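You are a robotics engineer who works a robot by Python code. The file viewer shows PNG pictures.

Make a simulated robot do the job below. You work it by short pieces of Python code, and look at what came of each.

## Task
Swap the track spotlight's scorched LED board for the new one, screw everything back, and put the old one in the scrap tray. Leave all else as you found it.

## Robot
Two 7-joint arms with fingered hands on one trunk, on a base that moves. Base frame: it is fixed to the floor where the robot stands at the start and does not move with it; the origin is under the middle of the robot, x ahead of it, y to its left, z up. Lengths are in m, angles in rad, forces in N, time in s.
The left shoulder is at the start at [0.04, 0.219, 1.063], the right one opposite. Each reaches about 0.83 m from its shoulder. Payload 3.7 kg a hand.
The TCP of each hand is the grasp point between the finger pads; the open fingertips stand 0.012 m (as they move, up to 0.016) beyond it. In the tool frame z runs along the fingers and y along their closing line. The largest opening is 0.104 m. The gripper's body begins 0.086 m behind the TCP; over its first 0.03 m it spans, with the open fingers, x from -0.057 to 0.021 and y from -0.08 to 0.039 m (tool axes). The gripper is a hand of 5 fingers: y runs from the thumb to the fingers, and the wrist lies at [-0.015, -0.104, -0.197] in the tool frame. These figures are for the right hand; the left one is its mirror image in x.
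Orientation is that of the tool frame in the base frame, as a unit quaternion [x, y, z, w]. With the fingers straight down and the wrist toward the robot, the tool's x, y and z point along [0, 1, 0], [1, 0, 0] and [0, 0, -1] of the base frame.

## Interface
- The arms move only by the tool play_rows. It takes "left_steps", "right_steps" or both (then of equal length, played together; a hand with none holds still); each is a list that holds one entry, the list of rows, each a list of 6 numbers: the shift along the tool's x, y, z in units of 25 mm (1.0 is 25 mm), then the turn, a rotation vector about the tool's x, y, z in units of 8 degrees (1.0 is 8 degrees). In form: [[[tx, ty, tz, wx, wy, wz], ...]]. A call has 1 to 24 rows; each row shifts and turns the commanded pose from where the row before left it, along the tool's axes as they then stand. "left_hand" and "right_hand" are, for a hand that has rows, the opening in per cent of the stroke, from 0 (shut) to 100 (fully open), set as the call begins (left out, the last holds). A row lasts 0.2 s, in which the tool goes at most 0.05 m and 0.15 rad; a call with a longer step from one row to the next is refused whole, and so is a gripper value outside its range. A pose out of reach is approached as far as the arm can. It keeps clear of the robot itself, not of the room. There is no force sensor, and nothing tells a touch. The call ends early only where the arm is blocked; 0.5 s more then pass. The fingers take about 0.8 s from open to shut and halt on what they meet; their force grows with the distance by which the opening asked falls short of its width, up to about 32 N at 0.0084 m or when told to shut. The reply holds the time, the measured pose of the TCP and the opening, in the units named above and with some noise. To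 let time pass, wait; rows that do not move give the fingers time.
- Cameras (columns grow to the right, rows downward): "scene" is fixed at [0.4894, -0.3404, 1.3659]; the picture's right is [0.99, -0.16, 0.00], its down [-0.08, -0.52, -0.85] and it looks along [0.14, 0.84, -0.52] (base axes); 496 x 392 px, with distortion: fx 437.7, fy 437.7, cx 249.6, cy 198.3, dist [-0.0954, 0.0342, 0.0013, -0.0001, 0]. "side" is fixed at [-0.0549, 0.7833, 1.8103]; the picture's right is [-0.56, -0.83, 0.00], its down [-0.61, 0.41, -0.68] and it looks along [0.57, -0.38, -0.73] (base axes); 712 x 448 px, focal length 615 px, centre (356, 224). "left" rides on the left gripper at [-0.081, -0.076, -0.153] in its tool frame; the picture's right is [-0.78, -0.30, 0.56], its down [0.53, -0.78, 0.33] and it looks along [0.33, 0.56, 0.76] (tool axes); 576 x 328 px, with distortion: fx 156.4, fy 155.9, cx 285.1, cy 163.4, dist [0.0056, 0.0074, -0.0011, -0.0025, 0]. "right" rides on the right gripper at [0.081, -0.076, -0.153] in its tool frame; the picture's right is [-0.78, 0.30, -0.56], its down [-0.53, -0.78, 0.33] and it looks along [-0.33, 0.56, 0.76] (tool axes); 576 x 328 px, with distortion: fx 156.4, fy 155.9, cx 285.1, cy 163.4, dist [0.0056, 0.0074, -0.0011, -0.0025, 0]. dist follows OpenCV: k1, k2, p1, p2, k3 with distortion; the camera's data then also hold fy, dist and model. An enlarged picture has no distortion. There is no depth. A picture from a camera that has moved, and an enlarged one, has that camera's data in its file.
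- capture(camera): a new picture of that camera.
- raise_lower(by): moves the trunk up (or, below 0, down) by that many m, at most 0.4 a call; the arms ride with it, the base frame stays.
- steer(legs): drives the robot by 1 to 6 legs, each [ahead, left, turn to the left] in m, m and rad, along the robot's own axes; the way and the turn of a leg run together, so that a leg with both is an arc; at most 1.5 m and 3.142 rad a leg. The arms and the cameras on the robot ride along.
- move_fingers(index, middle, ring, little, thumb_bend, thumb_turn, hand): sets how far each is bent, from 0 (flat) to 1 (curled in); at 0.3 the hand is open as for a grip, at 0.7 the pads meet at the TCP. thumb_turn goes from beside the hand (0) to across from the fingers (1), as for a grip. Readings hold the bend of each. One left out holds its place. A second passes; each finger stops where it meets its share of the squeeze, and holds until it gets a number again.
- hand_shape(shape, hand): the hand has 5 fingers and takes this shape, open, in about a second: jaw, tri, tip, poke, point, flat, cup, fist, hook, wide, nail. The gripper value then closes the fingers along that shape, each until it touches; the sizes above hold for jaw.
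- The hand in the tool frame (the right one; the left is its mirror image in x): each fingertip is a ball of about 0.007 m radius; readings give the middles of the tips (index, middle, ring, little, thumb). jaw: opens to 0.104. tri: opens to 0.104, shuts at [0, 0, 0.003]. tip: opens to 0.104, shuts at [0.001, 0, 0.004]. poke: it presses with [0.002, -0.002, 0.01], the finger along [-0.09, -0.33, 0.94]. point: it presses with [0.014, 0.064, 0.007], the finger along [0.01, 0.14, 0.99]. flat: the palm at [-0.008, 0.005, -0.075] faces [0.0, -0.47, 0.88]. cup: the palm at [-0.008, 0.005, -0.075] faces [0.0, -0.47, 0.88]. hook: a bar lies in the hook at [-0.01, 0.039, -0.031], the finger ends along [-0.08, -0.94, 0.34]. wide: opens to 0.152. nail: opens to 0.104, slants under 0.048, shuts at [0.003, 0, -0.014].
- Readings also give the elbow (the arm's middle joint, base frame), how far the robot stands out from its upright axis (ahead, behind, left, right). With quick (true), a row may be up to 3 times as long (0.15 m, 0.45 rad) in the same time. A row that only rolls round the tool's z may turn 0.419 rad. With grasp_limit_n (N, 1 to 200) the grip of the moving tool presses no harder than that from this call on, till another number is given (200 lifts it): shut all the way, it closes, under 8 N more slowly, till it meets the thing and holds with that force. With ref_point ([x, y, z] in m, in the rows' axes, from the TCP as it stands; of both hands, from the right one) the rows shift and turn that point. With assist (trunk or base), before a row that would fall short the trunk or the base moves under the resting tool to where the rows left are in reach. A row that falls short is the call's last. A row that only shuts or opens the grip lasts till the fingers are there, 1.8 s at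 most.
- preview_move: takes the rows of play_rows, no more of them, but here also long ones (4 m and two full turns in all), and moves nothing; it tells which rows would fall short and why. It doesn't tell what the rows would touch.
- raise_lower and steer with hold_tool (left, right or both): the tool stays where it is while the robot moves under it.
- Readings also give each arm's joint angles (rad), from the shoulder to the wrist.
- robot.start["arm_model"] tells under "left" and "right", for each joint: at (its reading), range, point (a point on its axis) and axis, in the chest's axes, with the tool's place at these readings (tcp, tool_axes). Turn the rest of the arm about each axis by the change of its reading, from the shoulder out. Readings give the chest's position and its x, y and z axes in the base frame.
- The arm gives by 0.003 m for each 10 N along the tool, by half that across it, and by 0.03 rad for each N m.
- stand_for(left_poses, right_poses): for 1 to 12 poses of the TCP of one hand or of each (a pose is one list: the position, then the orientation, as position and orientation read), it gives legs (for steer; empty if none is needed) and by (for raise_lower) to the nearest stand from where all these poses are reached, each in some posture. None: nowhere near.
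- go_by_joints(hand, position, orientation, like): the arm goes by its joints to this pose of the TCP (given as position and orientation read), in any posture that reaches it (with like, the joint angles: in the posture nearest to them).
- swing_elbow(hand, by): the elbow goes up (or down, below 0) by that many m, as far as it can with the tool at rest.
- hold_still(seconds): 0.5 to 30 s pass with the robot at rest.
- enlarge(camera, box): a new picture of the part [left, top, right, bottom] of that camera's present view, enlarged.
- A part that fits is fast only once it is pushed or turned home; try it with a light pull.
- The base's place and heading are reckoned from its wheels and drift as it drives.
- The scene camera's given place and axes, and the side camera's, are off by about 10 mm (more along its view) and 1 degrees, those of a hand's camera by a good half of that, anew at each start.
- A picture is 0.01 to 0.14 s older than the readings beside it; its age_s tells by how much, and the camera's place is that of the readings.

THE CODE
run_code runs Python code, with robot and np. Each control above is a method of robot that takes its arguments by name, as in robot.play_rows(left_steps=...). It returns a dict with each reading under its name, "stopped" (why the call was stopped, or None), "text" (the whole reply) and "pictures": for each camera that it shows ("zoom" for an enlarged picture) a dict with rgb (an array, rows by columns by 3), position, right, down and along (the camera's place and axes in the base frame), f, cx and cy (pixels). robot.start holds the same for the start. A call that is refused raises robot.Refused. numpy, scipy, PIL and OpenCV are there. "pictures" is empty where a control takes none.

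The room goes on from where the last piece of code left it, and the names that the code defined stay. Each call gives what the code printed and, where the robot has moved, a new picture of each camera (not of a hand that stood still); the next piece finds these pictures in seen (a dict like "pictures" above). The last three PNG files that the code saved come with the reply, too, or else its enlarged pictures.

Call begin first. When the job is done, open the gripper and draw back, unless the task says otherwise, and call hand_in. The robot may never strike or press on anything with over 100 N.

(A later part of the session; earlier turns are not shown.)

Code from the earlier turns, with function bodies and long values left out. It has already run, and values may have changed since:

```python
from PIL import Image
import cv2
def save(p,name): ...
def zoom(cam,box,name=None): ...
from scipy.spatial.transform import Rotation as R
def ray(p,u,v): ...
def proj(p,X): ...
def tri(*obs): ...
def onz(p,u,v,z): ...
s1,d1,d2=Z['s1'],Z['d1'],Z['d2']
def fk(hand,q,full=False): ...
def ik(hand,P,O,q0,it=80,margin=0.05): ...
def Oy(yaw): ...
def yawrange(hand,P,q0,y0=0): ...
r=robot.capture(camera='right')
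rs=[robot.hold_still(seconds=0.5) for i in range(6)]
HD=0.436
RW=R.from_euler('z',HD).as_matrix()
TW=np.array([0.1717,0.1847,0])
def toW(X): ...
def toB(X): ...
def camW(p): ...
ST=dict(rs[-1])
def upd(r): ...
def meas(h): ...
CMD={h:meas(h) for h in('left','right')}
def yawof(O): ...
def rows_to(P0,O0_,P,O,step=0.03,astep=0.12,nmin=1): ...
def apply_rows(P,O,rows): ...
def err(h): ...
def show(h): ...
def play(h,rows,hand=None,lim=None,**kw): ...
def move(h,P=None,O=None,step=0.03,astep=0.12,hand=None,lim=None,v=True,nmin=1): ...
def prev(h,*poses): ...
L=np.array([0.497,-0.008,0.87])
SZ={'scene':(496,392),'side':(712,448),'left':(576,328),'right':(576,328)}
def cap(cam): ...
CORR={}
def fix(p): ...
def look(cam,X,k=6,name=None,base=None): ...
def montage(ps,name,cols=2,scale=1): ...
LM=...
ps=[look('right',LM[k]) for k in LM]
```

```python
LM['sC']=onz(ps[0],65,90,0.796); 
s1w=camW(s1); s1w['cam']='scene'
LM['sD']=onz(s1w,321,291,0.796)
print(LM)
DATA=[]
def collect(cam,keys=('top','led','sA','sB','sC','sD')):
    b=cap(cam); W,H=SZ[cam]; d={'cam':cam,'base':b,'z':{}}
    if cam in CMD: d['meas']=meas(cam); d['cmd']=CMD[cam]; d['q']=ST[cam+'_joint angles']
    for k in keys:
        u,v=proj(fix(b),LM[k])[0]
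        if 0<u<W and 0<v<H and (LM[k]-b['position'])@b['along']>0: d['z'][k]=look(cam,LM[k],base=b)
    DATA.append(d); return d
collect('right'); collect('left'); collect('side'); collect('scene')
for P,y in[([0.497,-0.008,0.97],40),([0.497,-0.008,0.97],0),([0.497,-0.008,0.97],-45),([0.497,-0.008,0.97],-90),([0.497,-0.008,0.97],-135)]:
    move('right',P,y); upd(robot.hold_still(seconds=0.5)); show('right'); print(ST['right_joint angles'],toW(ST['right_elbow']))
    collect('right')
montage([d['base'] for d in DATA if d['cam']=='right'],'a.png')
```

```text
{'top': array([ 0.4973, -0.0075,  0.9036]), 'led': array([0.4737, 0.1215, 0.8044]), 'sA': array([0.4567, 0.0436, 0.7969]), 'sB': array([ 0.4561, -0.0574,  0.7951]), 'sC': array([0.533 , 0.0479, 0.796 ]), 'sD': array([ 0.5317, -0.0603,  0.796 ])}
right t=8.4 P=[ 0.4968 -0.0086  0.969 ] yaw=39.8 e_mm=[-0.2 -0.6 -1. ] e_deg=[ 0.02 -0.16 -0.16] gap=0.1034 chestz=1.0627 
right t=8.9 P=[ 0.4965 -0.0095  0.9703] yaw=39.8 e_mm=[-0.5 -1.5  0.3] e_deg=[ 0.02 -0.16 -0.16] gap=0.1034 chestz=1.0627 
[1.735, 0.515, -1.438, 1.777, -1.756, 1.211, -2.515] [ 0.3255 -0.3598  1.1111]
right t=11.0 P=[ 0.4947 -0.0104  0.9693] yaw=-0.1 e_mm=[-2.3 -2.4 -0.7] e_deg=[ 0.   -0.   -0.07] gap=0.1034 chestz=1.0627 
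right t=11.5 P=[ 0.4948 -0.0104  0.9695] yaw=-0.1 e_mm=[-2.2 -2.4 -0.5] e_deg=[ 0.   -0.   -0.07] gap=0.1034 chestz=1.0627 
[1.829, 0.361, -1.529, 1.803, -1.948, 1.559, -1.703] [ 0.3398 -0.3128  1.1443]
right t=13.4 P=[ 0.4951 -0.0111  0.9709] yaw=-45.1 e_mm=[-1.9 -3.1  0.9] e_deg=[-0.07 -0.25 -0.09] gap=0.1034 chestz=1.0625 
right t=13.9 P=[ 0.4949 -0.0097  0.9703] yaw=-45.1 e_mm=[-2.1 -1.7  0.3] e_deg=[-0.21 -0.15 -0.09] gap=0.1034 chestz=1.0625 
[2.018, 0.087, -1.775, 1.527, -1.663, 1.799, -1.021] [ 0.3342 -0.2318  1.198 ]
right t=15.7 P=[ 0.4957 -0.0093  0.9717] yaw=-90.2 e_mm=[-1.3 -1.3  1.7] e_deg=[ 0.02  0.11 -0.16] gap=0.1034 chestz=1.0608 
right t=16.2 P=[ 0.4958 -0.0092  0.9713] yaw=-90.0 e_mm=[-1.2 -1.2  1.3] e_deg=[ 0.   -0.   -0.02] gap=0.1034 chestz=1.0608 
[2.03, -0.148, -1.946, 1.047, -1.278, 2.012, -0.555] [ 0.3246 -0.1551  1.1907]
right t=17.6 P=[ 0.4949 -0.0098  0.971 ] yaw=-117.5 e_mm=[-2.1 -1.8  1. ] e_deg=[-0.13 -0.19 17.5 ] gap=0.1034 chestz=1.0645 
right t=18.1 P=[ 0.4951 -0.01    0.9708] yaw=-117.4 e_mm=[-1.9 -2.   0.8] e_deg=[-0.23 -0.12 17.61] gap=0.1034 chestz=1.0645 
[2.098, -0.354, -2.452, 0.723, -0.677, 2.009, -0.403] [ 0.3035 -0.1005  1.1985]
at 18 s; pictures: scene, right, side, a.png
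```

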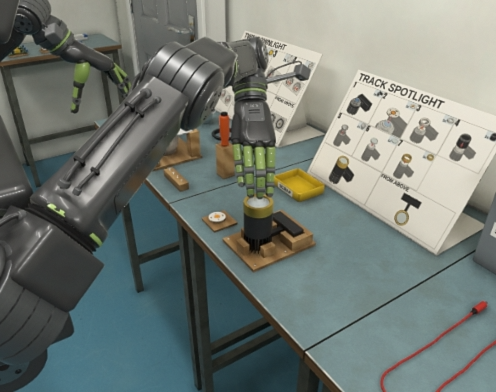

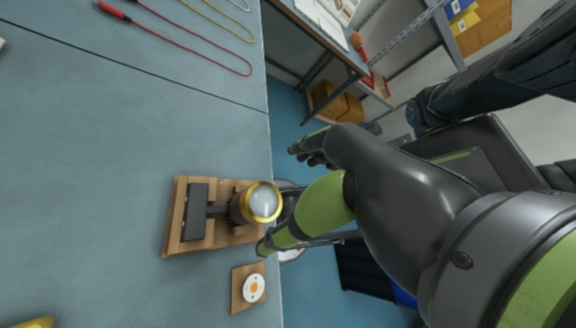

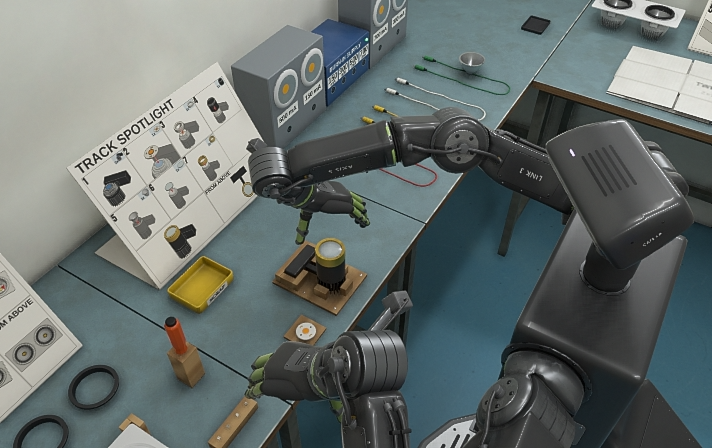

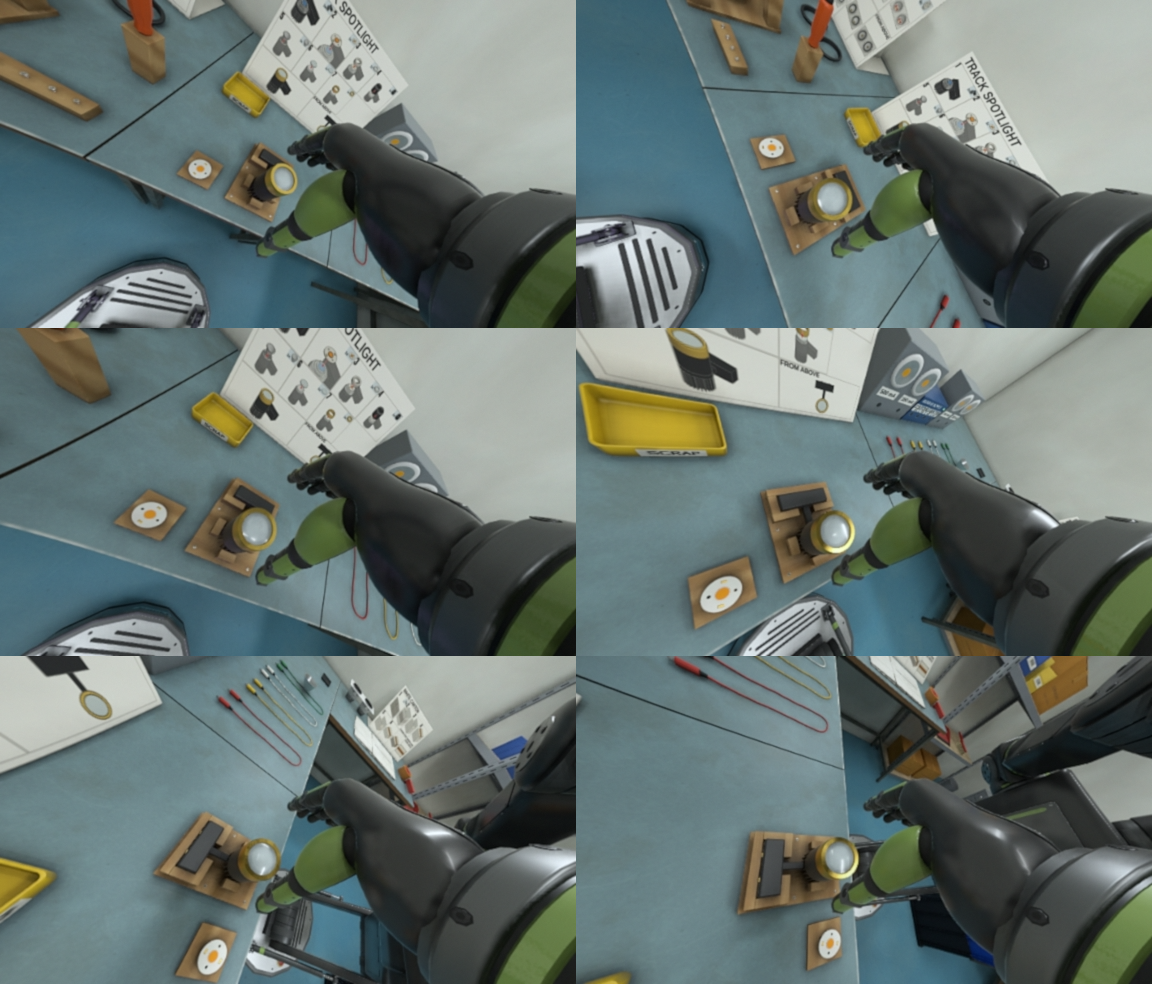

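```python
r=robot.play_rows(right_steps=[[[0,0,0,0,0,0]]]); upd(r); print(r['text'])
CMD['right']=meas('right')
def tilt(yaw,ax,ay): return R.from_rotvec(np.radians([ax,ay,0])).as_matrix()@Oy(yaw)
for P,O in[([0.497,-0.008,0.98],Oy(-60)),([0.46,-0.03,0.98],tilt(-20,25,0)),([0.48,0.02,0.98],tilt(0,-20,0)),([0.50,0.0,0.98],tilt(0,0,-30)),([0.48,0.0,0.98],tilt(20,0,15)),([0.46,0.10,0.93],Oy(0)),([0.46,0.10,0.98],Oy(0)),([0.50,-0.07,0.98],Oy(10))]:
    r=move('right',P,O); 
    if 'short' in r['text']: print(r['text'][:400])
    upd(robot.hold_still(seconds=0.5)); show('right')
    collect('right')
```

```text
time: 18.3
left_position: [0.3134, 0.6146, 1.0505]
left_orientation: [0.537, 0.844, -0.002, 0.0]
left_finger_gap: 0.1036
left_shape: jaw
left_bend: [0.3, 0.3, 0.3, 0.3, 0.3, 0.97]
left_fingertips: [[-0.0063, 0.0586, 0.0031], [0.0114, 0.0595, 0.0039], [0.0273, 0.0596, 0.0002], [0.0432, 0.0571, -0.0193], [0.0001, -0.059, 0.0021]]
left_joint angles: [0.691, 1.63, 0.134, 2.34, 1.74, -1.658, 0.778]
left_elbow: [-0.0136, 0.687, 1.0938]
right_position: [0.6248, 0.3847, 0.9709]
right_orientation: [1.0, -0.021, 0.002, 0.001]
right_finger_gap: 0.1034
right_shape: jaw
right_bend: [0.3, 0.3, 0.3, 0.3, 0.3, 0.97]
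right_fingertips: [[0.0058, 0.0584, 0.0027], [-0.0116, 0.0591, 0.0039], [-0.0275, 0.0582, 0.0003], [-0.043, 0.0571, -0.0187], [0.0003, -0.0582, 0.0022]]
right_joint angles: [2.098, -0.354, -2.452, 0.723, -0.677, 2.009, -0.403]
right_elbow: [0.4892, 0.2218, 1.1985]
right joints allow a turn about the tool's z of: [0.0, -2.967]
trunk travel left (down, up): [-0.3, 0.171]
robot x, y, heading: [0.1717, 0.1847, 0.436]
stands out: [0.586, 0.398, 0.607, 0.286]
chest position: [0.1766, 0.1876, 1.0645]
chest axes: [[0.9062, 0.4228, -0.0009], [-0.4228, 0.9062, -0.0025], [-0.0002, 0.0027, 1.0]]
right t=20.6 P=[ 0.4976 -0.0072  0.9804] yaw=-59.7 e_mm=[0.6 0.8 0.4] e_deg=[0.11 0.12 0.3 ] gap=0.1034 chestz=1.0631 
right t=21.1 P=[ 0.4983 -0.0088  0.9794] yaw=-60.0 e_mm=[ 1.3 -0.8 -0.6] e_deg=[-0.01  0.23  0.05] gap=0.1034 chestz=1.063 
right t=23.5 P=[ 0.4607 -0.0299  0.9801] yaw=-18.2 e_mm=[0.7 0.1 0.1] e_deg=[0.2  0.18 0.04] gap=0.1034 chestz=1.0629 
right t=24.0 P=[ 0.4607 -0.0299  0.9801] yaw=-18.3 e_mm=[0.7 0.1 0.1] e_deg=[ 0.29  0.24 -0.03] gap=0.1034 chestz=1.0629 
right t=26.0 P=[0.4801 0.0204 0.9787] yaw=-0.3 e_mm=[ 0.1  0.4 -1.3] e_deg=[-0.19  0.33 -0.32] gap=0.1034 chestz=1.0617 
right t=26.5 P=[0.4818 0.0199 0.9792] yaw=-0.2 e_mm=[ 1.8 -0.1 -0.8] e_deg=[ 0.13  0.29 -0.15] gap=0.1034 chestz=1.0617 
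right t=28.0 P=[ 0.5015 -0.0002  0.9813] yaw=-0.1 e_mm=[ 1.5 -0.2  1.3] e_deg=[ 0.27 -0.21  0.05] gap=0.1034 chestz=1.0623 
right t=28.5 P=[0.5014 0.     0.9813] yaw=-0.1 e_mm=[1.4 0.  1.3] e_deg=[ 0.21 -0.11  0.03] gap=0.1034 chestz=1.0623 
right t=30.5 P=[0.4801 0.0006 0.9798] yaw=21.0 e_mm=[ 0.1  0.6 -0.2] e_deg=[0.29 0.2  0.28] gap=0.1034 chestz=1.0623 
right t=31.0 P=[0.48   0.0004 0.9798] yaw=20.9 e_mm=[-0.   0.4 -0.2] e_deg=[ 0.19 -0.05  0.19] gap=0.1034 chestz=1.0623 
right t=32.3 P=[0.4594 0.1033 0.9314] yaw=0.2 e_mm=[-0.6  3.3  1.4] e_deg=[-0.03  0.25  0.18] gap=0.1034 chestz=1.0626 
right t=32.8 P=[0.4593 0.1032 0.9313] yaw=0.3 e_mm=[-0.7  3.2  1.3] e_deg=[0.07 0.32 0.34] gap=0.1034 chestz=1.0626 
right t=33.5 P=[0.4589 0.1001 0.9808] yaw=0.3 e_mm=[-1.1  0.1  0.8] e_deg=[0.07 0.32 0.34] gap=0.1034 chestz=1.0631 
right t=34.0 P=[0.4591 0.1002 0.9803] yaw=0.3 e_mm=[-0.9  0.2  0.3] e_deg=[0.07 0.32 0.34] gap=0.1034 chestz=1.063 
right t=35.8 P=[ 0.5012 -0.0686  0.9783] yaw=10.1 e_mm=[ 1.2  1.4 -1.7] e_deg=[0.25 0.05 0.15] gap=0.1034 chestz=1.0641 
right t=36.3 P=[ 0.5012 -0.0688  0.9783] yaw=10.1 e_mm=[ 1.2  1.2 -1.7] e_deg=[0.25 0.05 0.09] gap=0.1034 chestz=1.0641
at 36 s; pictures: scene, right, side, 183_zoom.png, 184_zoom.png, 185_zoom.png
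```

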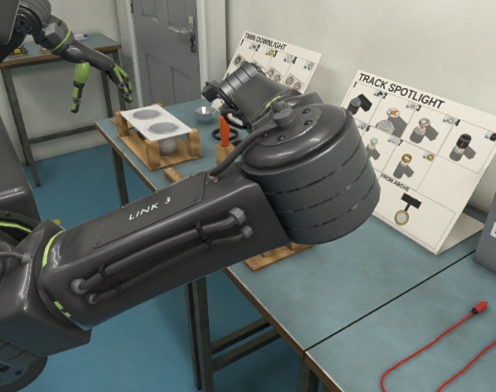

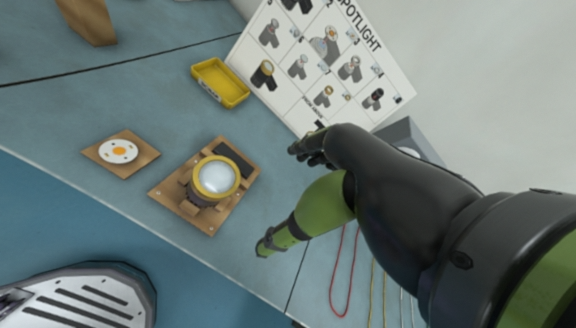

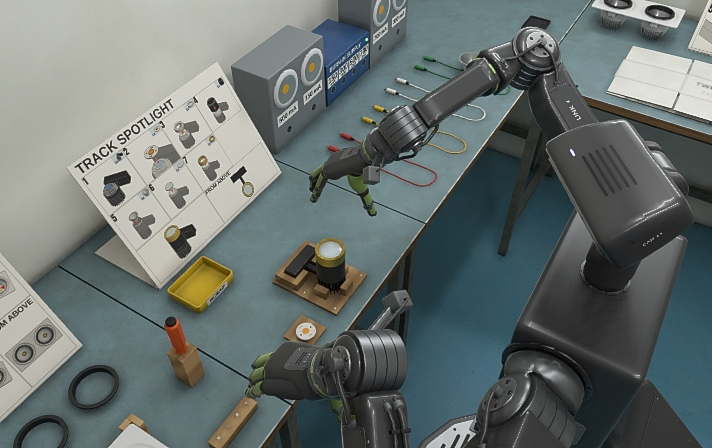

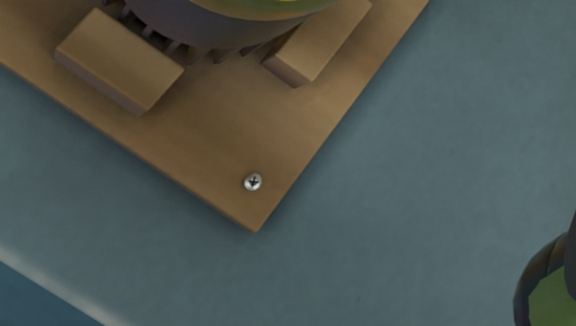

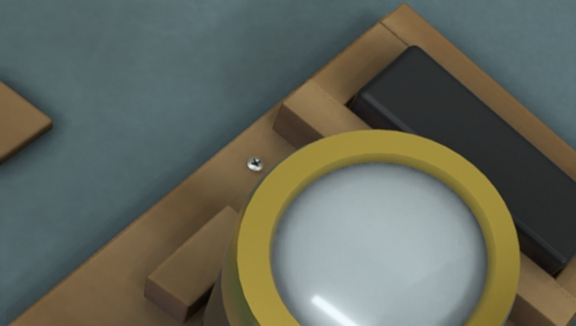

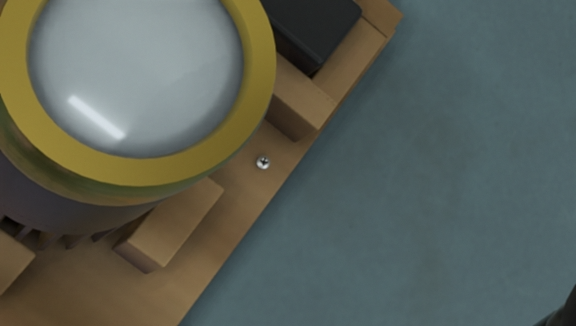

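```python
def pxscale(p,X): return p['f']/((X-p['position'])@p['along'])
def det_led(p,X,maxd=120):
    im=np.asarray(p['rgb']).astype(np.uint8); hsv=cv2.cvtColor(im,cv2.COLOR_RGB2HSV)
    m=((hsv[...,0]>=8)&(hsv[...,0]<=21)&(hsv[...,1]>175)&(hsv[...,2]>130)).astype(np.uint8)
    m=cv2.morphologyEx(m,cv2.MORPH_OPEN,np.ones((3,3)))
    n,lab,st,ce=cv2.connectedComponentsWithStats(m); uv=proj(fix(p),X)[0]; s=pxscale(p,X); A=np.pi*(0.0068*s)**2
    c=[(np.linalg.norm(ce[i]-uv),i) for i in range(1,n) if 0.35*A<st[i,4]<2*A]
    if not c or min(c)[0]>maxd: return None
    return ce[min(c)[1]]
def det_screw(p,X,maxd=70):
    im=cv2.GaussianBlur(np.asarray(p['rgb']).astype(np.float32),(0,0),0.7)
    sat=(im[...,0]-im[...,2])/(im[...,0]+im[...,2]+8)
    m=(sat<0.17).astype(np.uint8)
    n,lab,st,ce=cv2.connectedComponentsWithStats(m); uv=proj(fix(p),X)[0]; s=pxscale(p,X); A=np.pi*(0.0024*s)**2
    c=[(np.linalg.norm(ce[i]-uv),i) for i in range(1,n) if 0.35*A<st[i,4]<2.2*A and im[lab==i].max()>120]
    if not c or min(c)[0]>maxd: return None
    return ce[min(c)[1]]
def detect(d):
    d['uv']={}
    for k,p in d['z'].items():
        if k=='led': uv=det_led(p,LM[k])
        elif k[0]=='s': uv=det_screw(p,LM[k])
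        else: continue
        if uv is not None: d['uv'][k]=uv
crops=[]
for d in DATA:
    detect(d); print(d['cam'],{k:(v-proj(d['z'][k],LM[k])[0]).round(0) for k,v in d['uv'].items()})
    for k in['led','sA','sB','sC','sD']:
        if k in d['uv']:
            im=np.asarray(d['z'][k]['rgb']).astype(np.uint8).copy(); u,v=d['uv'][k]
            c=cv2.getRectSubPix(im,(60,60),(float(u),float(v))); c[29:31,29:31]=[255,0,0]
        else: c=np.zeros((60,60,3),np.uint8)
        crops.append(c)
montage(crops,'a.png',cols=15,scale=1.3)
```

```text
right {'led': array([-31.,  -4.]), 'sA': array([-15.,   4.]), 'sB': array([1., 9.]), 'sC': array([0., 0.])}
left {'led': array([26., -9.]), 'sA': array([ 35., -15.]), 'sB': array([ 52., -27.]), 'sC': array([ 40., -24.])}
side {'led': array([1., 2.]), 'sA': array([-0.,  1.]), 'sB': array([-1., -0.]), 'sC': array([ 9., -8.])}
scene {'sA': array([ 1., -0.]), 'sB': array([-1.,  1.]), 'sD': array([-0.,  0.])}
right {'led': array([-47., -26.]), 'sA': array([-43.,  -7.]), 'sB': array([-30.,  19.]), 'sC': array([-17.,  -1.]), 'sD': array([-14.,  -1.])}
right {'led': array([-63.,   5.]), 'sA': array([-34.,  17.]), 'sB': array([-5., 24.]), 'sC': array([-8.,  7.])}
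right {'led': array([-50.,  54.]), 'sA': array([-12.,  31.]), 'sC': array([-0.,  9.])}
right {'led': array([10., 44.]), 'sA': array([15., 16.]), 'sC': array([14., -2.]), 'sD': array([5., 1.])}
right {'led': array([28., 15.]), 'sA': array([23., -2.]), 'sC': array([ 17., -16.]), 'sD': array([10., -8.])}
right {'led': array([-17.,  52.]), 'sA': array([ 6., 26.]), 'sC': array([13.,  6.]), 'sD': array([5., 4.])}
right {'led': array([-50.,  14.]), 'sA': array([-30.,  14.]), 'sB': array([-9., 11.]), 'sC': array([-15.,   1.]), 'sD': array([-15.,  -2.])}
right {'led': array([-62.,   0.]), 'sA': array([-29.,  16.]), 'sB': array([-3., 22.]), 'sC': array([-5.,  9.])}
right {'led': array([-96.,  16.]), 'sA': array([-46.,  32.]), 'sB': array([ 3., 33.]), 'sC': array([-6.,  6.])}
right {'led': array([-42.,  -9.]), 'sA': array([-30.,   5.]), 'sB': array([-14.,  19.]), 'sC': array([-11.,   5.])}
right {'led': array([-16.,   5.]), 'sA': array([ 0., 14.]), 'sB': array([17., 18.]), 'sC': array([13.,  7.])}
right {'led': array([-17.,   8.]), 'sA': array([-3., 15.]), 'sC': array([10.,  9.])}
right {'led': array([-99., -15.]), 'sA': array([-69.,   5.]), 'sB': array([-35.,  20.]), 'sC': array([-33.,  -1.]), 'sD': array([-27.,  -2.])}
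at 36 s; pictures: a.png
```

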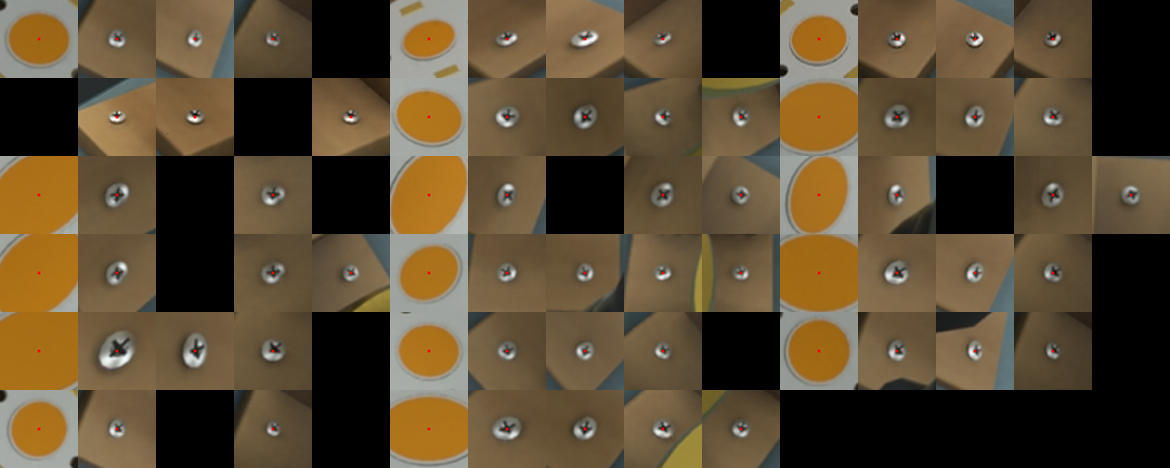

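```python
from scipy.optimize import least_squares
KEYS=['led','sA','sB','sC','sD']
def camA(p):
    A=np.stack([p['right'],p['down'],p['along']],1);u,s,vt=np.linalg.svd(A);return u@vt
def pj(p,pos,A,X):
    c=(X-pos)@A; return np.array([p['cx']+p['f']*c[0]/c[2],p['cy']+p['f']*c[1]/c[2]])
DR=[d for d in DATA if d['cam']=='right']
def res(x,ds,sp=0.0007,sr=0.002):
    c=x[:6];L={k:x[6+3*i:9+3*i] for i,k in enumerate(KEYS)};out=[c[:3]/0.012,c[3:]/0.006]
    for j,d in enumerate(ds):
        e=x[21+6*j:27+6*j]; out+=[e[:3]/sr,e[3:]/sp]
        T=d['meas'][0];E=R.from_rotvec(e[:3]).as_matrix()
        for k,uv in d['uv'].items():
            p=d['z'][k];A=camA(p);pos=p['position']+A@c[3:];A=A@R.from_rotvec(c[:3]).as_matrix()
            pos=T+E@(pos-T)+e[3:];A=E@A
            out.append((pj(p,pos,A,L[k])-uv)/0.7)
    return np.concatenate(out)
x0=np.r_[np.zeros(6),np.concatenate([LM[k] for k in KEYS]),np.zeros(6*len(DR))]
s=least_squares(res,x0,args=(DR,),x_scale=1e-3)
x=s.x;cov=np.linalg.inv(s.jac.T@s.jac);sd=np.sqrt(np.diag(cov))
print('cost',2*s.cost,len(s.fun)-len(x)); print('cam',np.degrees(x[:3]),x[3:6]*1000,'sd',np.degrees(sd[:3]),sd[3:6]*1000)
for i,k in enumerate(KEYS): print(k,x[6+3*i:9+3*i],sd[6+3*i:9+3*i]*1000,(x[6+3*i:9+3*i]-LM[k])*1000)
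for j,d in enumerate(DR):
    e=x[21+6*j:27+6*j]; print(j,np.degrees(e[:3]).round(2),(e[3:]*1000).round(1),' meas-cmd',((d['meas'][0]-d['cmd'][0])*1000).round(1))
```

```text
cost 30.23196233808436 99
cam [0.0348 0.421  0.3935] [1.857  4.4915 9.0522] sd [0.1668 0.1583 0.1703] [1.0223 0.9613 1.1252]
led [0.4668 0.1211 0.8191] [0.5295 0.6211 1.1888] [-6.9726 -0.3997 14.6552]
sA [0.4504 0.0437 0.8118] [0.3826 0.402  1.1776] [-6.3082  0.1559 14.8522]
sB [ 0.4497 -0.0563  0.8116] [0.3948 0.4308 1.264 ] [-6.4396  1.0521 16.4595]
sC [0.5253 0.0432 0.8118] [0.4124 0.4095 1.1893] [-7.6471 -4.7111 15.8153]
sD [ 0.5246 -0.0569  0.8118] [0.4274 0.4299 1.2471] [-7.0632  3.4092 15.7733]
0 [0.   0.01 0.05] [-0.1  0.3  0.1]  meas-cmd [0. 0. 0.]
1 [ 0.01 -0.01 -0.  ] [ 0.1  0.2 -0.5]  meas-cmd [-0.5 -1.5  0.3]
2 [0.06 0.03 0.05] [-0.5  0.7 -0.1]  meas-cmd [-2.2 -2.4 -0.5]
3 [-0.05  0.01 -0.01] [-0.2 -0.6 -0.1]  meas-cmd [-2.1 -1.7  0.3]
4 [-0.03 -0.   -0.01] [-0.1 -0.4  0.4]  meas-cmd [-1.2 -1.2  1.3]
5 [ 0.02 -0.01 -0.04] [-0.1  0.3 -0.4]  meas-cmd [-1.9 -2.   0.8]
6 [ 0.09 -0.04  0.01] [ 0.5  1.  -0.1]  meas-cmd [ 1.3 -0.8 -0.6]
7 [-0.06 -0.03 -0.03] [ 0.4 -0.7 -0.1]  meas-cmd [0.7 0.1 0.1]
8 [-0.02  0.01 -0.01] [-0.3 -0.6 -0. ]  meas-cmd [ 1.8 -0.1 -0.8]
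9 [-0.02  0.    0.01] [ 0.2 -0.4 -0.3]  meas-cmd [1.4 0.  1.3]
10 [0.06 0.04 0.03] [-0.5  0.9 -0.4]  meas-cmd [-0.   0.4 -0.2]
11 [-0.08 -0.01 -0.01] [-0.3 -0.3  0.9]  meas-cmd [-0.7  3.2  1.3]
12 [0.01 0.01 0.  ] [-0.1  0.2 -0.1]  meas-cmd [-0.9  0.2  0.3]
13 [-0.01 -0.04 -0.07] [ 0.8 -0.6  0.5]  meas-cmd [ 1.2  1.2 -1.7]
at 36 s; pictures: none, as the robot has not moved
```

```python
CORR['right']=x[:6].copy()
for i,k in enumerate(KEYS): LM[k]=x[6+3*i:9+3*i].copy()
for j,d in enumerate(DR): d['e']=x[21+6*j:27+6*j].copy()
def fitcam(obs,sr=0.017,sp=(0.01,0.01,0.02),px=0.7):
    def f(c):
        out=[c[:3]/sr,c[3:]/np.array(sp)]
        for p,uv,X in obs:
            A=camA(p);out.append((pj(p,p['position']+A@c[3:],A@R.from_rotvec(c[:3]).as_matrix(),X)-uv)/px)
        return np.concatenate(out)
    s=least_squares(f,np.zeros(6),x_scale=1e-3); return s.x,s.fun[6:]*px
for cam in('side','scene','left'):
    d=[d for d in DATA if d['cam']==cam][0]
    obs=[(d['z'][k],uv,LM[k]) for k,uv in d['uv'].items()]
    if cam=='scene': obs.append((s1w,np.array([42,148.]),LM['led']))
    c,rr=fitcam(obs); CORR[cam]=c; print(cam,np.degrees(c[:3]),c[3:]*1000,rr.round(1))
d1w=camW(d1);d1w['cam']='side'
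print(tri((fix(s1w),210,86),(fix(d1w),397,127)))
def fixd(d,p):
    q=fix(p)
    if 'e' in d:
        e=d['e'];T=d['meas'][0];E=R.from_rotvec(e[:3]).as_matrix()
        q=dict(q);q['position']=T+E@(q['position']-T)+e[3:]
        for k in('right','down','along'):q[k]=E@q[k]
    return q
def circ(C,r,n=60,N=None):
    a=np.linspace(0,2*np.pi,n,endpoint=False)
    pts=np.stack([r*np.cos(a),r*np.sin(a),0*a],1)
    if N is not None: pts=pts@N.T
    return np.asarray(C)+pts
def draw(p,items,fixed=False):
    im=np.asarray(p['rgb']).astype(np.uint8).copy(); q=p if fixed else fix(p)
    for pts in items:
        for u,v in proj(q,pts):
            if abs(u)<5000 and abs(v)<5000: cv2.circle(im,(int(round(u*8)),int(round(v*8))),6,(255,0,0),-1,shift=3)
    return im
C=tri((fix(s1w),210,86),(fix(d1w),397,127))[0]
montage([draw(fixd(d,d['z']['top']),[circ(C,0.029),circ(C,0.023)],True) for d in DR[:6]],'a.png')
```

```text
side [0.3268 0.0696 0.068 ] [ 3.7952  0.197  -4.2666] [ 0.1  0.  -0.1  0.1  0.   0.  -0.1 -0.1]
scene [ 0.1917 -0.6054 -0.689 ] [ 2.1714 -6.4327 11.4035] [ 0.   0.4  0.  -0.3 -0.   0.1 -0.1 -0.3]
left [ 0.2396 -0.2332  0.0243] [-4.9877  0.7149 -0.191 ] [-0.   0.1 -0.  -0.1  0.   0.   0.  -0. ]
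(array([ 0.4898, -0.0068,  0.9176]), [0.00015816456974378982, 0.00015816456974373762])
at 36 s; pictures: a.png
```

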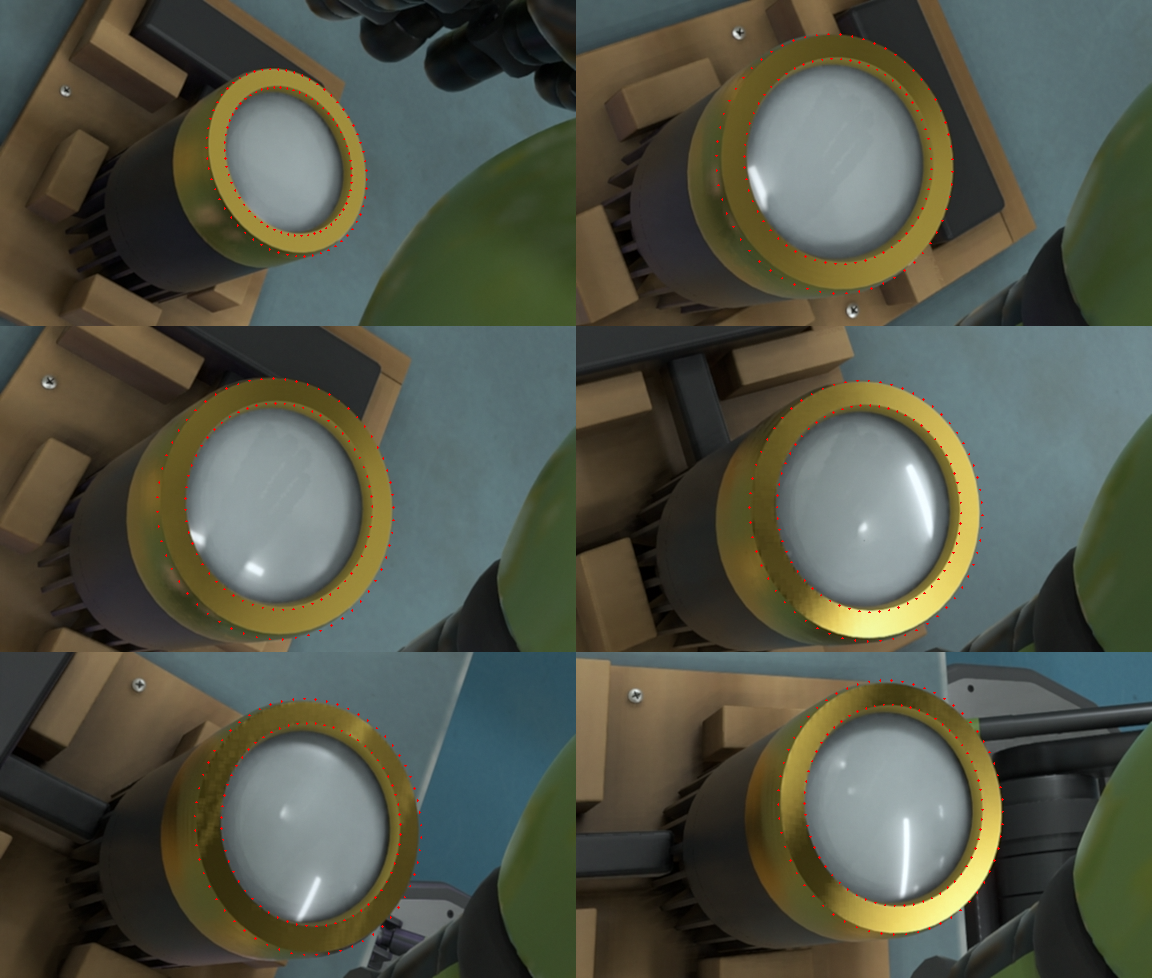

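```python
AX=np.array([0.4898,-0.0068])
def oncyl(p,u,v,r,c=None):
    c=AX if c is None else c
    o,d=ray(fix(p),u,v); oo=o[:2]-c; a=d[:2]@d[:2];b=2*oo@d[:2];cc=oo@oo-r*r
    t=(-b-np.sqrt(b*b-4*a*cc))/(2*a); return o+t*d
for v in(115,155,228,241): print(v,oncyl(s1w,210,v,0.0285))
for v in(185,222,296,308): print(v,oncyl(d1w,400,v,0.0285))
print('block',tri((fix(s1w),147,273),(fix(d1w),476,345)))
pz=look('side',np.r_[AX,0.88],k=8)
montage([draw(s1w,[circ(np.r_[AX,z],0.0285) for z in(0.9176,0.897,0.857)]),pz],'a.png',scale=1.2)
```

```text
115 [ 0.4738 -0.0304  0.9195]
155 [ 0.4741 -0.0306  0.8972]
228 [ 0.4746 -0.0309  0.8547]
241 [ 0.4747 -0.031   0.8469]
185 [0.4734 0.0165 0.9182]
222 [0.4739 0.0168 0.8973]
296 [0.475  0.0175 0.8539]
308 [0.4752 0.0176 0.8466]
block (array([ 0.4554, -0.0024,  0.8161]), [0.001215188419723156, 0.001215188419723028])
at 36 s; pictures: a.png
```

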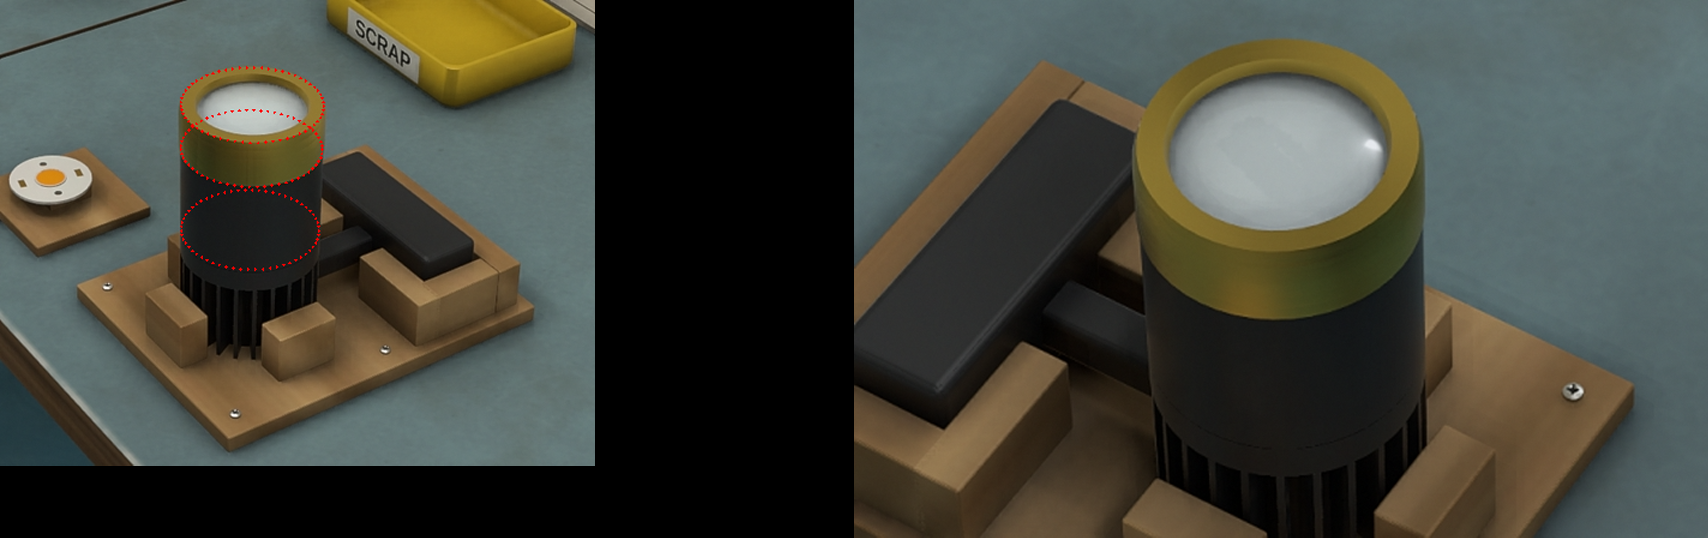

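```python
def resync(h):
    CMD[h]=meas(h)
def play(h,rows,hand=None,lim=None,**kw):
    for i in range(0,len(rows),24):
        a={h+'_steps':[rows[i:i+24]]}
        if hand is not None and i==0: a[h+'_hand']=float(hand)
        if lim is not None and i==0: a['grasp_limit_n']=lim
        r=upd(robot.play_rows(**a,**kw))
        CMD[h]=apply_rows(*CMD[h],rows[i:i+24])
        first=r['text'].split('\n')[0]
        if r['stopped'] or not first.startswith('time') or 'short' in r['text']:
            print('NOTE',r['stopped'],[l for l in r['text'].split('\n') if ':' not in l or 'short' in l or not l.split(':')[0] in r])
            e=err(h)
            if np.linalg.norm(e[0])>8 or np.linalg.norm(e[1])>4:
                print('resync',e); resync(h); r['bad']=True; return r
    return r
def trunk(by):
    r=upd(robot.raise_lower(by=by))
    for h in CMD: CMD[h]=(CMD[h][0]+[0,0,by],CMD[h][1]); show(h)
def grip(h,pct,lim=None,v=True):
    r=play(h,[[0.,0,0,0,0,0]],hand=pct,lim=lim)
    if v: show(h); print('   tips',np.array(ST[h+'_fingertips'])[[0,1,4]].tolist(),ST[h+'_bend'])
    return r
trunk(0.10)
upd(robot.hand_shape(shape='tri',hand='right')); print(ST['right_fingertips'])
move('right',np.r_[AX,0.98],0)
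for g in(80,55): grip('right',g)
pa=look('side',np.r_[AX,1.0],k=5); pb=look('scene',np.r_[AX,1.0],k=4); pc=look('left',np.r_[AX,1.0],k=3)
grip('right',85)
for y in(50,0,-60,-100,-130):
    move('right',None,y); print(ST['right_joint angles'],toW(ST['right_elbow']))
montage([pa,pb,pc],'a.png')
```

```text
left t=38.1 P=[0.3104 0.3301 1.1508] yaw=0.1 e_mm=[ 2.2 -0.  -0.3] e_deg=[-0.1  -0.06  0.  ] gap=0.1036 chestz=1.1617 
right t=38.1 P=[ 0.5019 -0.0689  1.0775] yaw=10.1 e_mm=[ 1.9  1.1 -2.5] e_deg=[0.18 0.14 0.15] gap=0.1034 chestz=1.1617 
[[0.0083, 0.0577, 0.0033], [-0.0089, 0.0592, 0.0045], [-0.0247, -0.0073, -0.0519], [-0.0373, -0.009, -0.0555], [0.0003, -0.0582, 0.0022]]
right t=40.9 P=[ 0.4909 -0.0054  0.9805] yaw=0.3 e_mm=[1.1 1.4 0.5] e_deg=[0.01 0.41 0.34] gap=0.1021 chestz=1.1612 
right t=41.8 P=[ 0.4908 -0.0056  0.9805] yaw=0.3 e_mm=[1.  1.2 0.5] e_deg=[0.01 0.41 0.34] gap=0.0824 chestz=1.1612 
   tips [[0.0095, 0.0493, 0.0041], [-0.0087, 0.0492, 0.0043], [0.0003, -0.049, 0.0032]] [0.38, 0.38, 0.95, 0.96, 0.39, 0.98]
right t=42.8 P=[ 0.4908 -0.0056  0.9805] yaw=0.3 e_mm=[1.  1.2 0.5] e_deg=[0.01 0.41 0.34] gap=0.0571 chestz=1.1612 
   tips [[0.0086, 0.0351, 0.0041], [-0.0087, 0.0357, 0.0039], [0.0003, -0.0361, 0.0021]] [0.48, 0.48, 0.95, 0.96, 0.48, 1.0]
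right t=43.6 P=[ 0.4908 -0.0056  0.9806] yaw=0.3 e_mm=[1.  1.2 0.6] e_deg=[0.01 0.41 0.34] gap=0.0886 chestz=1.1612 
   tips [[0.0093, 0.0499, 0.0032], [-0.0087, 0.0505, 0.0046], [0.0002, -0.0527, 0.0036]] [0.36, 0.36, 0.95, 0.96, 0.37, 0.98]
right t=46.3 P=[ 0.4888 -0.006   0.9788] yaw=50.1 e_mm=[-1.   0.8 -1.2] e_deg=[ 0.07 -0.32  0.09] gap=0.0886 chestz=1.1627 
[1.895, 0.506, -1.939, 1.815, -1.663, 0.716, -2.608] [ 0.3149 -0.3593  1.2468]
right t=48.3 P=[ 0.4898 -0.0049  0.9794] yaw=-0.2 e_mm=[ 0.   1.9 -0.6] e_deg=[ 0.03 -0.25 -0.23] gap=0.0886 chestz=1.1624 
[1.972, 0.29, -1.969, 1.876, -1.962, 1.213, -1.429] [ 0.3302 -0.2935  1.2744]
right t=50.7 P=[ 0.4897 -0.0055  0.9779] yaw=-60.0 e_mm=[-0.1  1.3 -2.1] e_deg=[0.11 0.01 0.05] gap=0.0886 chestz=1.1625 
[1.916, -0.023, -1.951, 1.461, -1.59, 1.733, -0.709] [ 0.3419 -0.1959  1.2667]
right t=52.5 P=[ 0.4902 -0.0065  0.9789] yaw=-100.2 e_mm=[ 0.4  0.3 -1.1] e_deg=[ 0.22 -0.07 -0.16] gap=0.0886 chestz=1.1629 
[1.785, -0.147, -1.885, 1.04, -1.389, 2.007, -0.298] [ 0.3496 -0.1576  1.2214]
right t=54.0 P=[ 0.4902 -0.0068  0.979 ] yaw=-129.9 e_mm=[ 0.4  0.  -1. ] e_deg=[-0.04  0.16  0.09] gap=0.0886 chestz=1.1638 
[1.812, -0.258, -2.136, 0.724, -0.953, 2.009, -0.033] [ 0.3378 -0.1238  1.2264]
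at 54 s; pictures: scene, right, left, side, a.png
```

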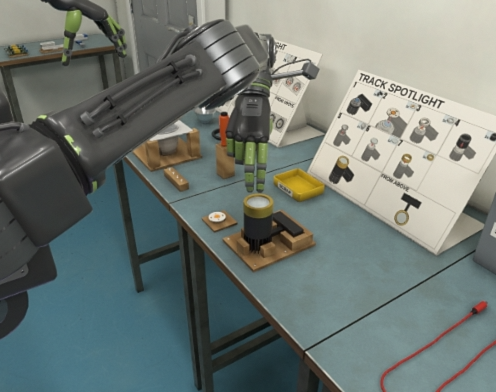

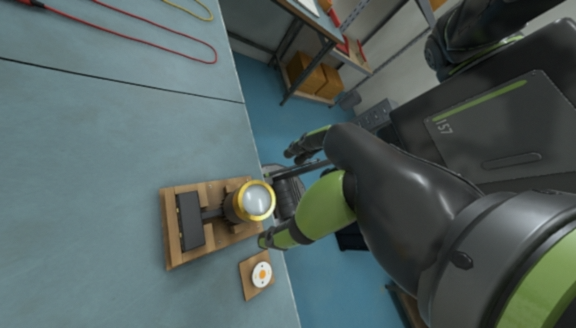

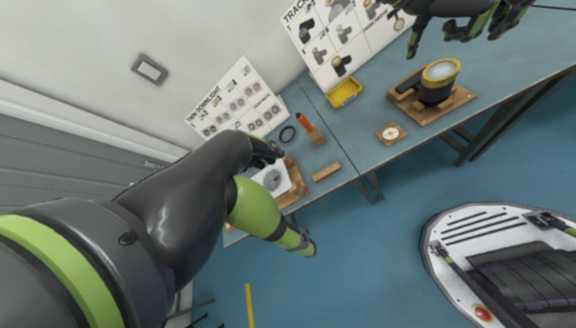

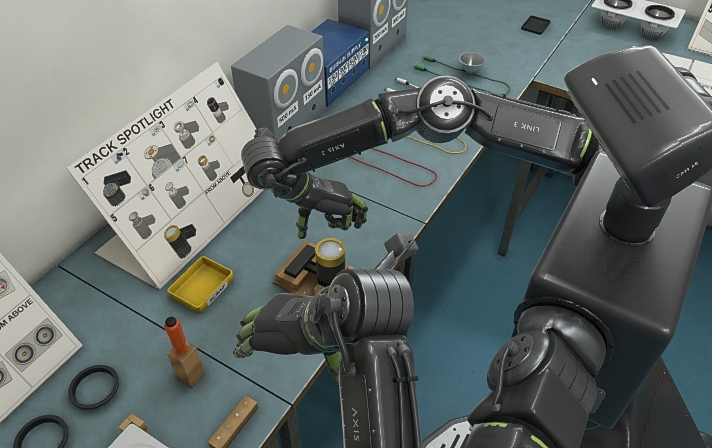

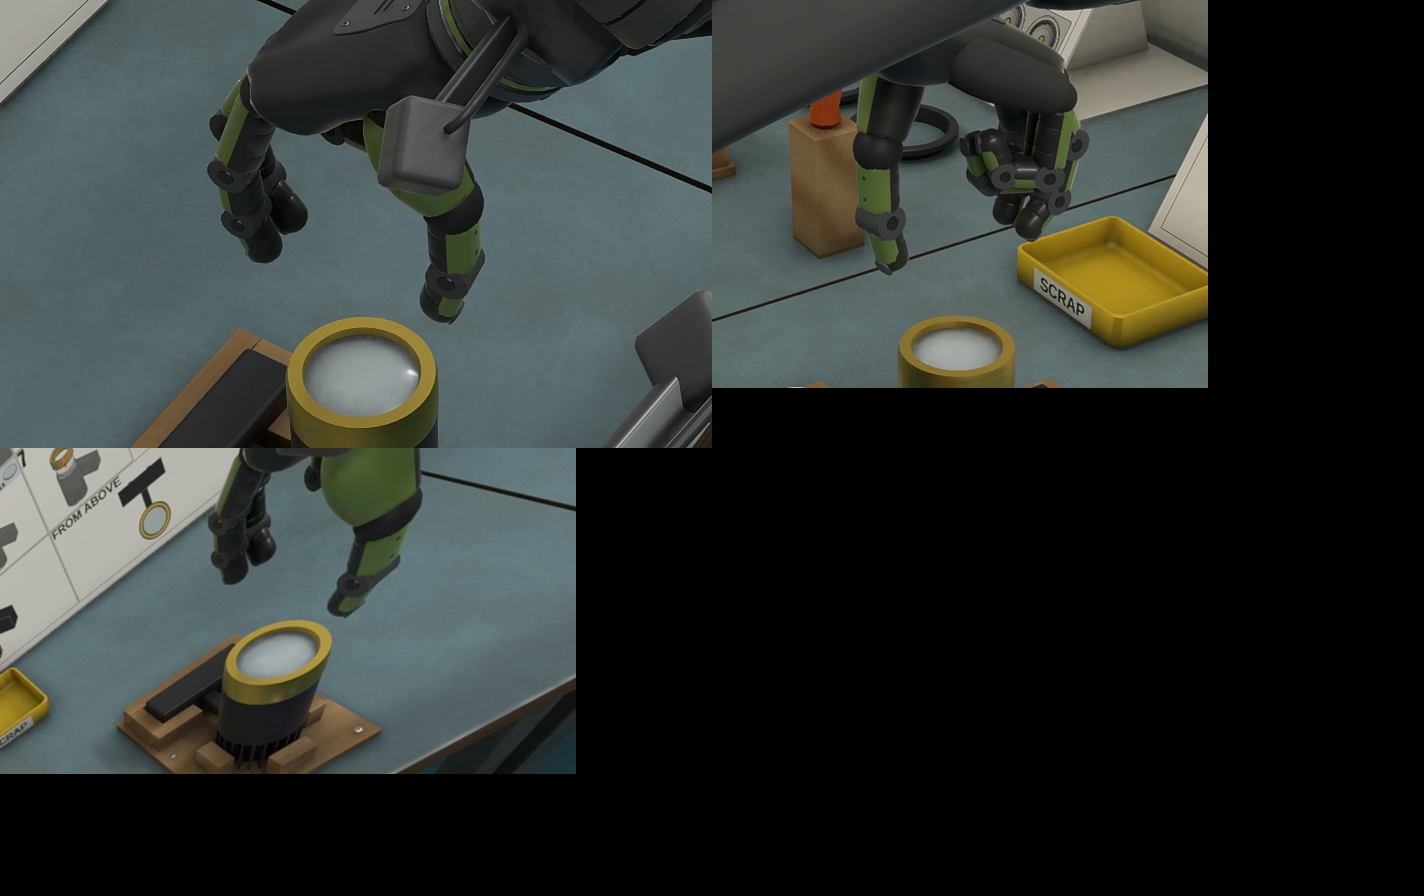

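```python
move('left',[0.29,0.36,1.0],0)
move('right',np.r_[AX,0.94],-110)
move('right',np.r_[AX,0.897],-110,step=0.012)
def views(X,k=6,name='a.png',cams=('side','scene','right','left')):
    ps=[look(c,X,k=(k if c in('side','scene','left') else max(2,k*0.6))) for c in cams]; montage(ps,name); return dict(zip(cams,ps))
V=views(np.r_[AX,0.90],5)
```

```text
NOTE None ['left hand out of reach, approached as far as the arm can: row 5 (row 5: joint 4 at its end (1 is at the shoulder); short by 0.018 m and 0.0 rad)']
resync (array([ 9.3016, -5.7604, 45.5   ]), array([-0.1582,  0.035 ,  0.0854]))
left t=56.2 P=[0.2993 0.3542 1.0455] yaw=0.1 e_mm=[0. 0. 0.] e_deg=[0. 0. 0.] gap=0.1036 chestz=1.1613 
right t=57.4 P=[ 0.4894 -0.0065  0.9382] yaw=-109.8 e_mm=[-0.4  0.3 -1.8] e_deg=[0.26 0.02 0.18] gap=0.0886 chestz=1.1622 
right t=59.6 P=[ 0.4888 -0.0067  0.8958] yaw=-109.9 e_mm=[-1.   0.1 -1.2] e_deg=[ 0.21 -0.09  0.06] gap=0.0886 chestz=1.1621
at 60 s; pictures: scene, right, left, side, a.png
```

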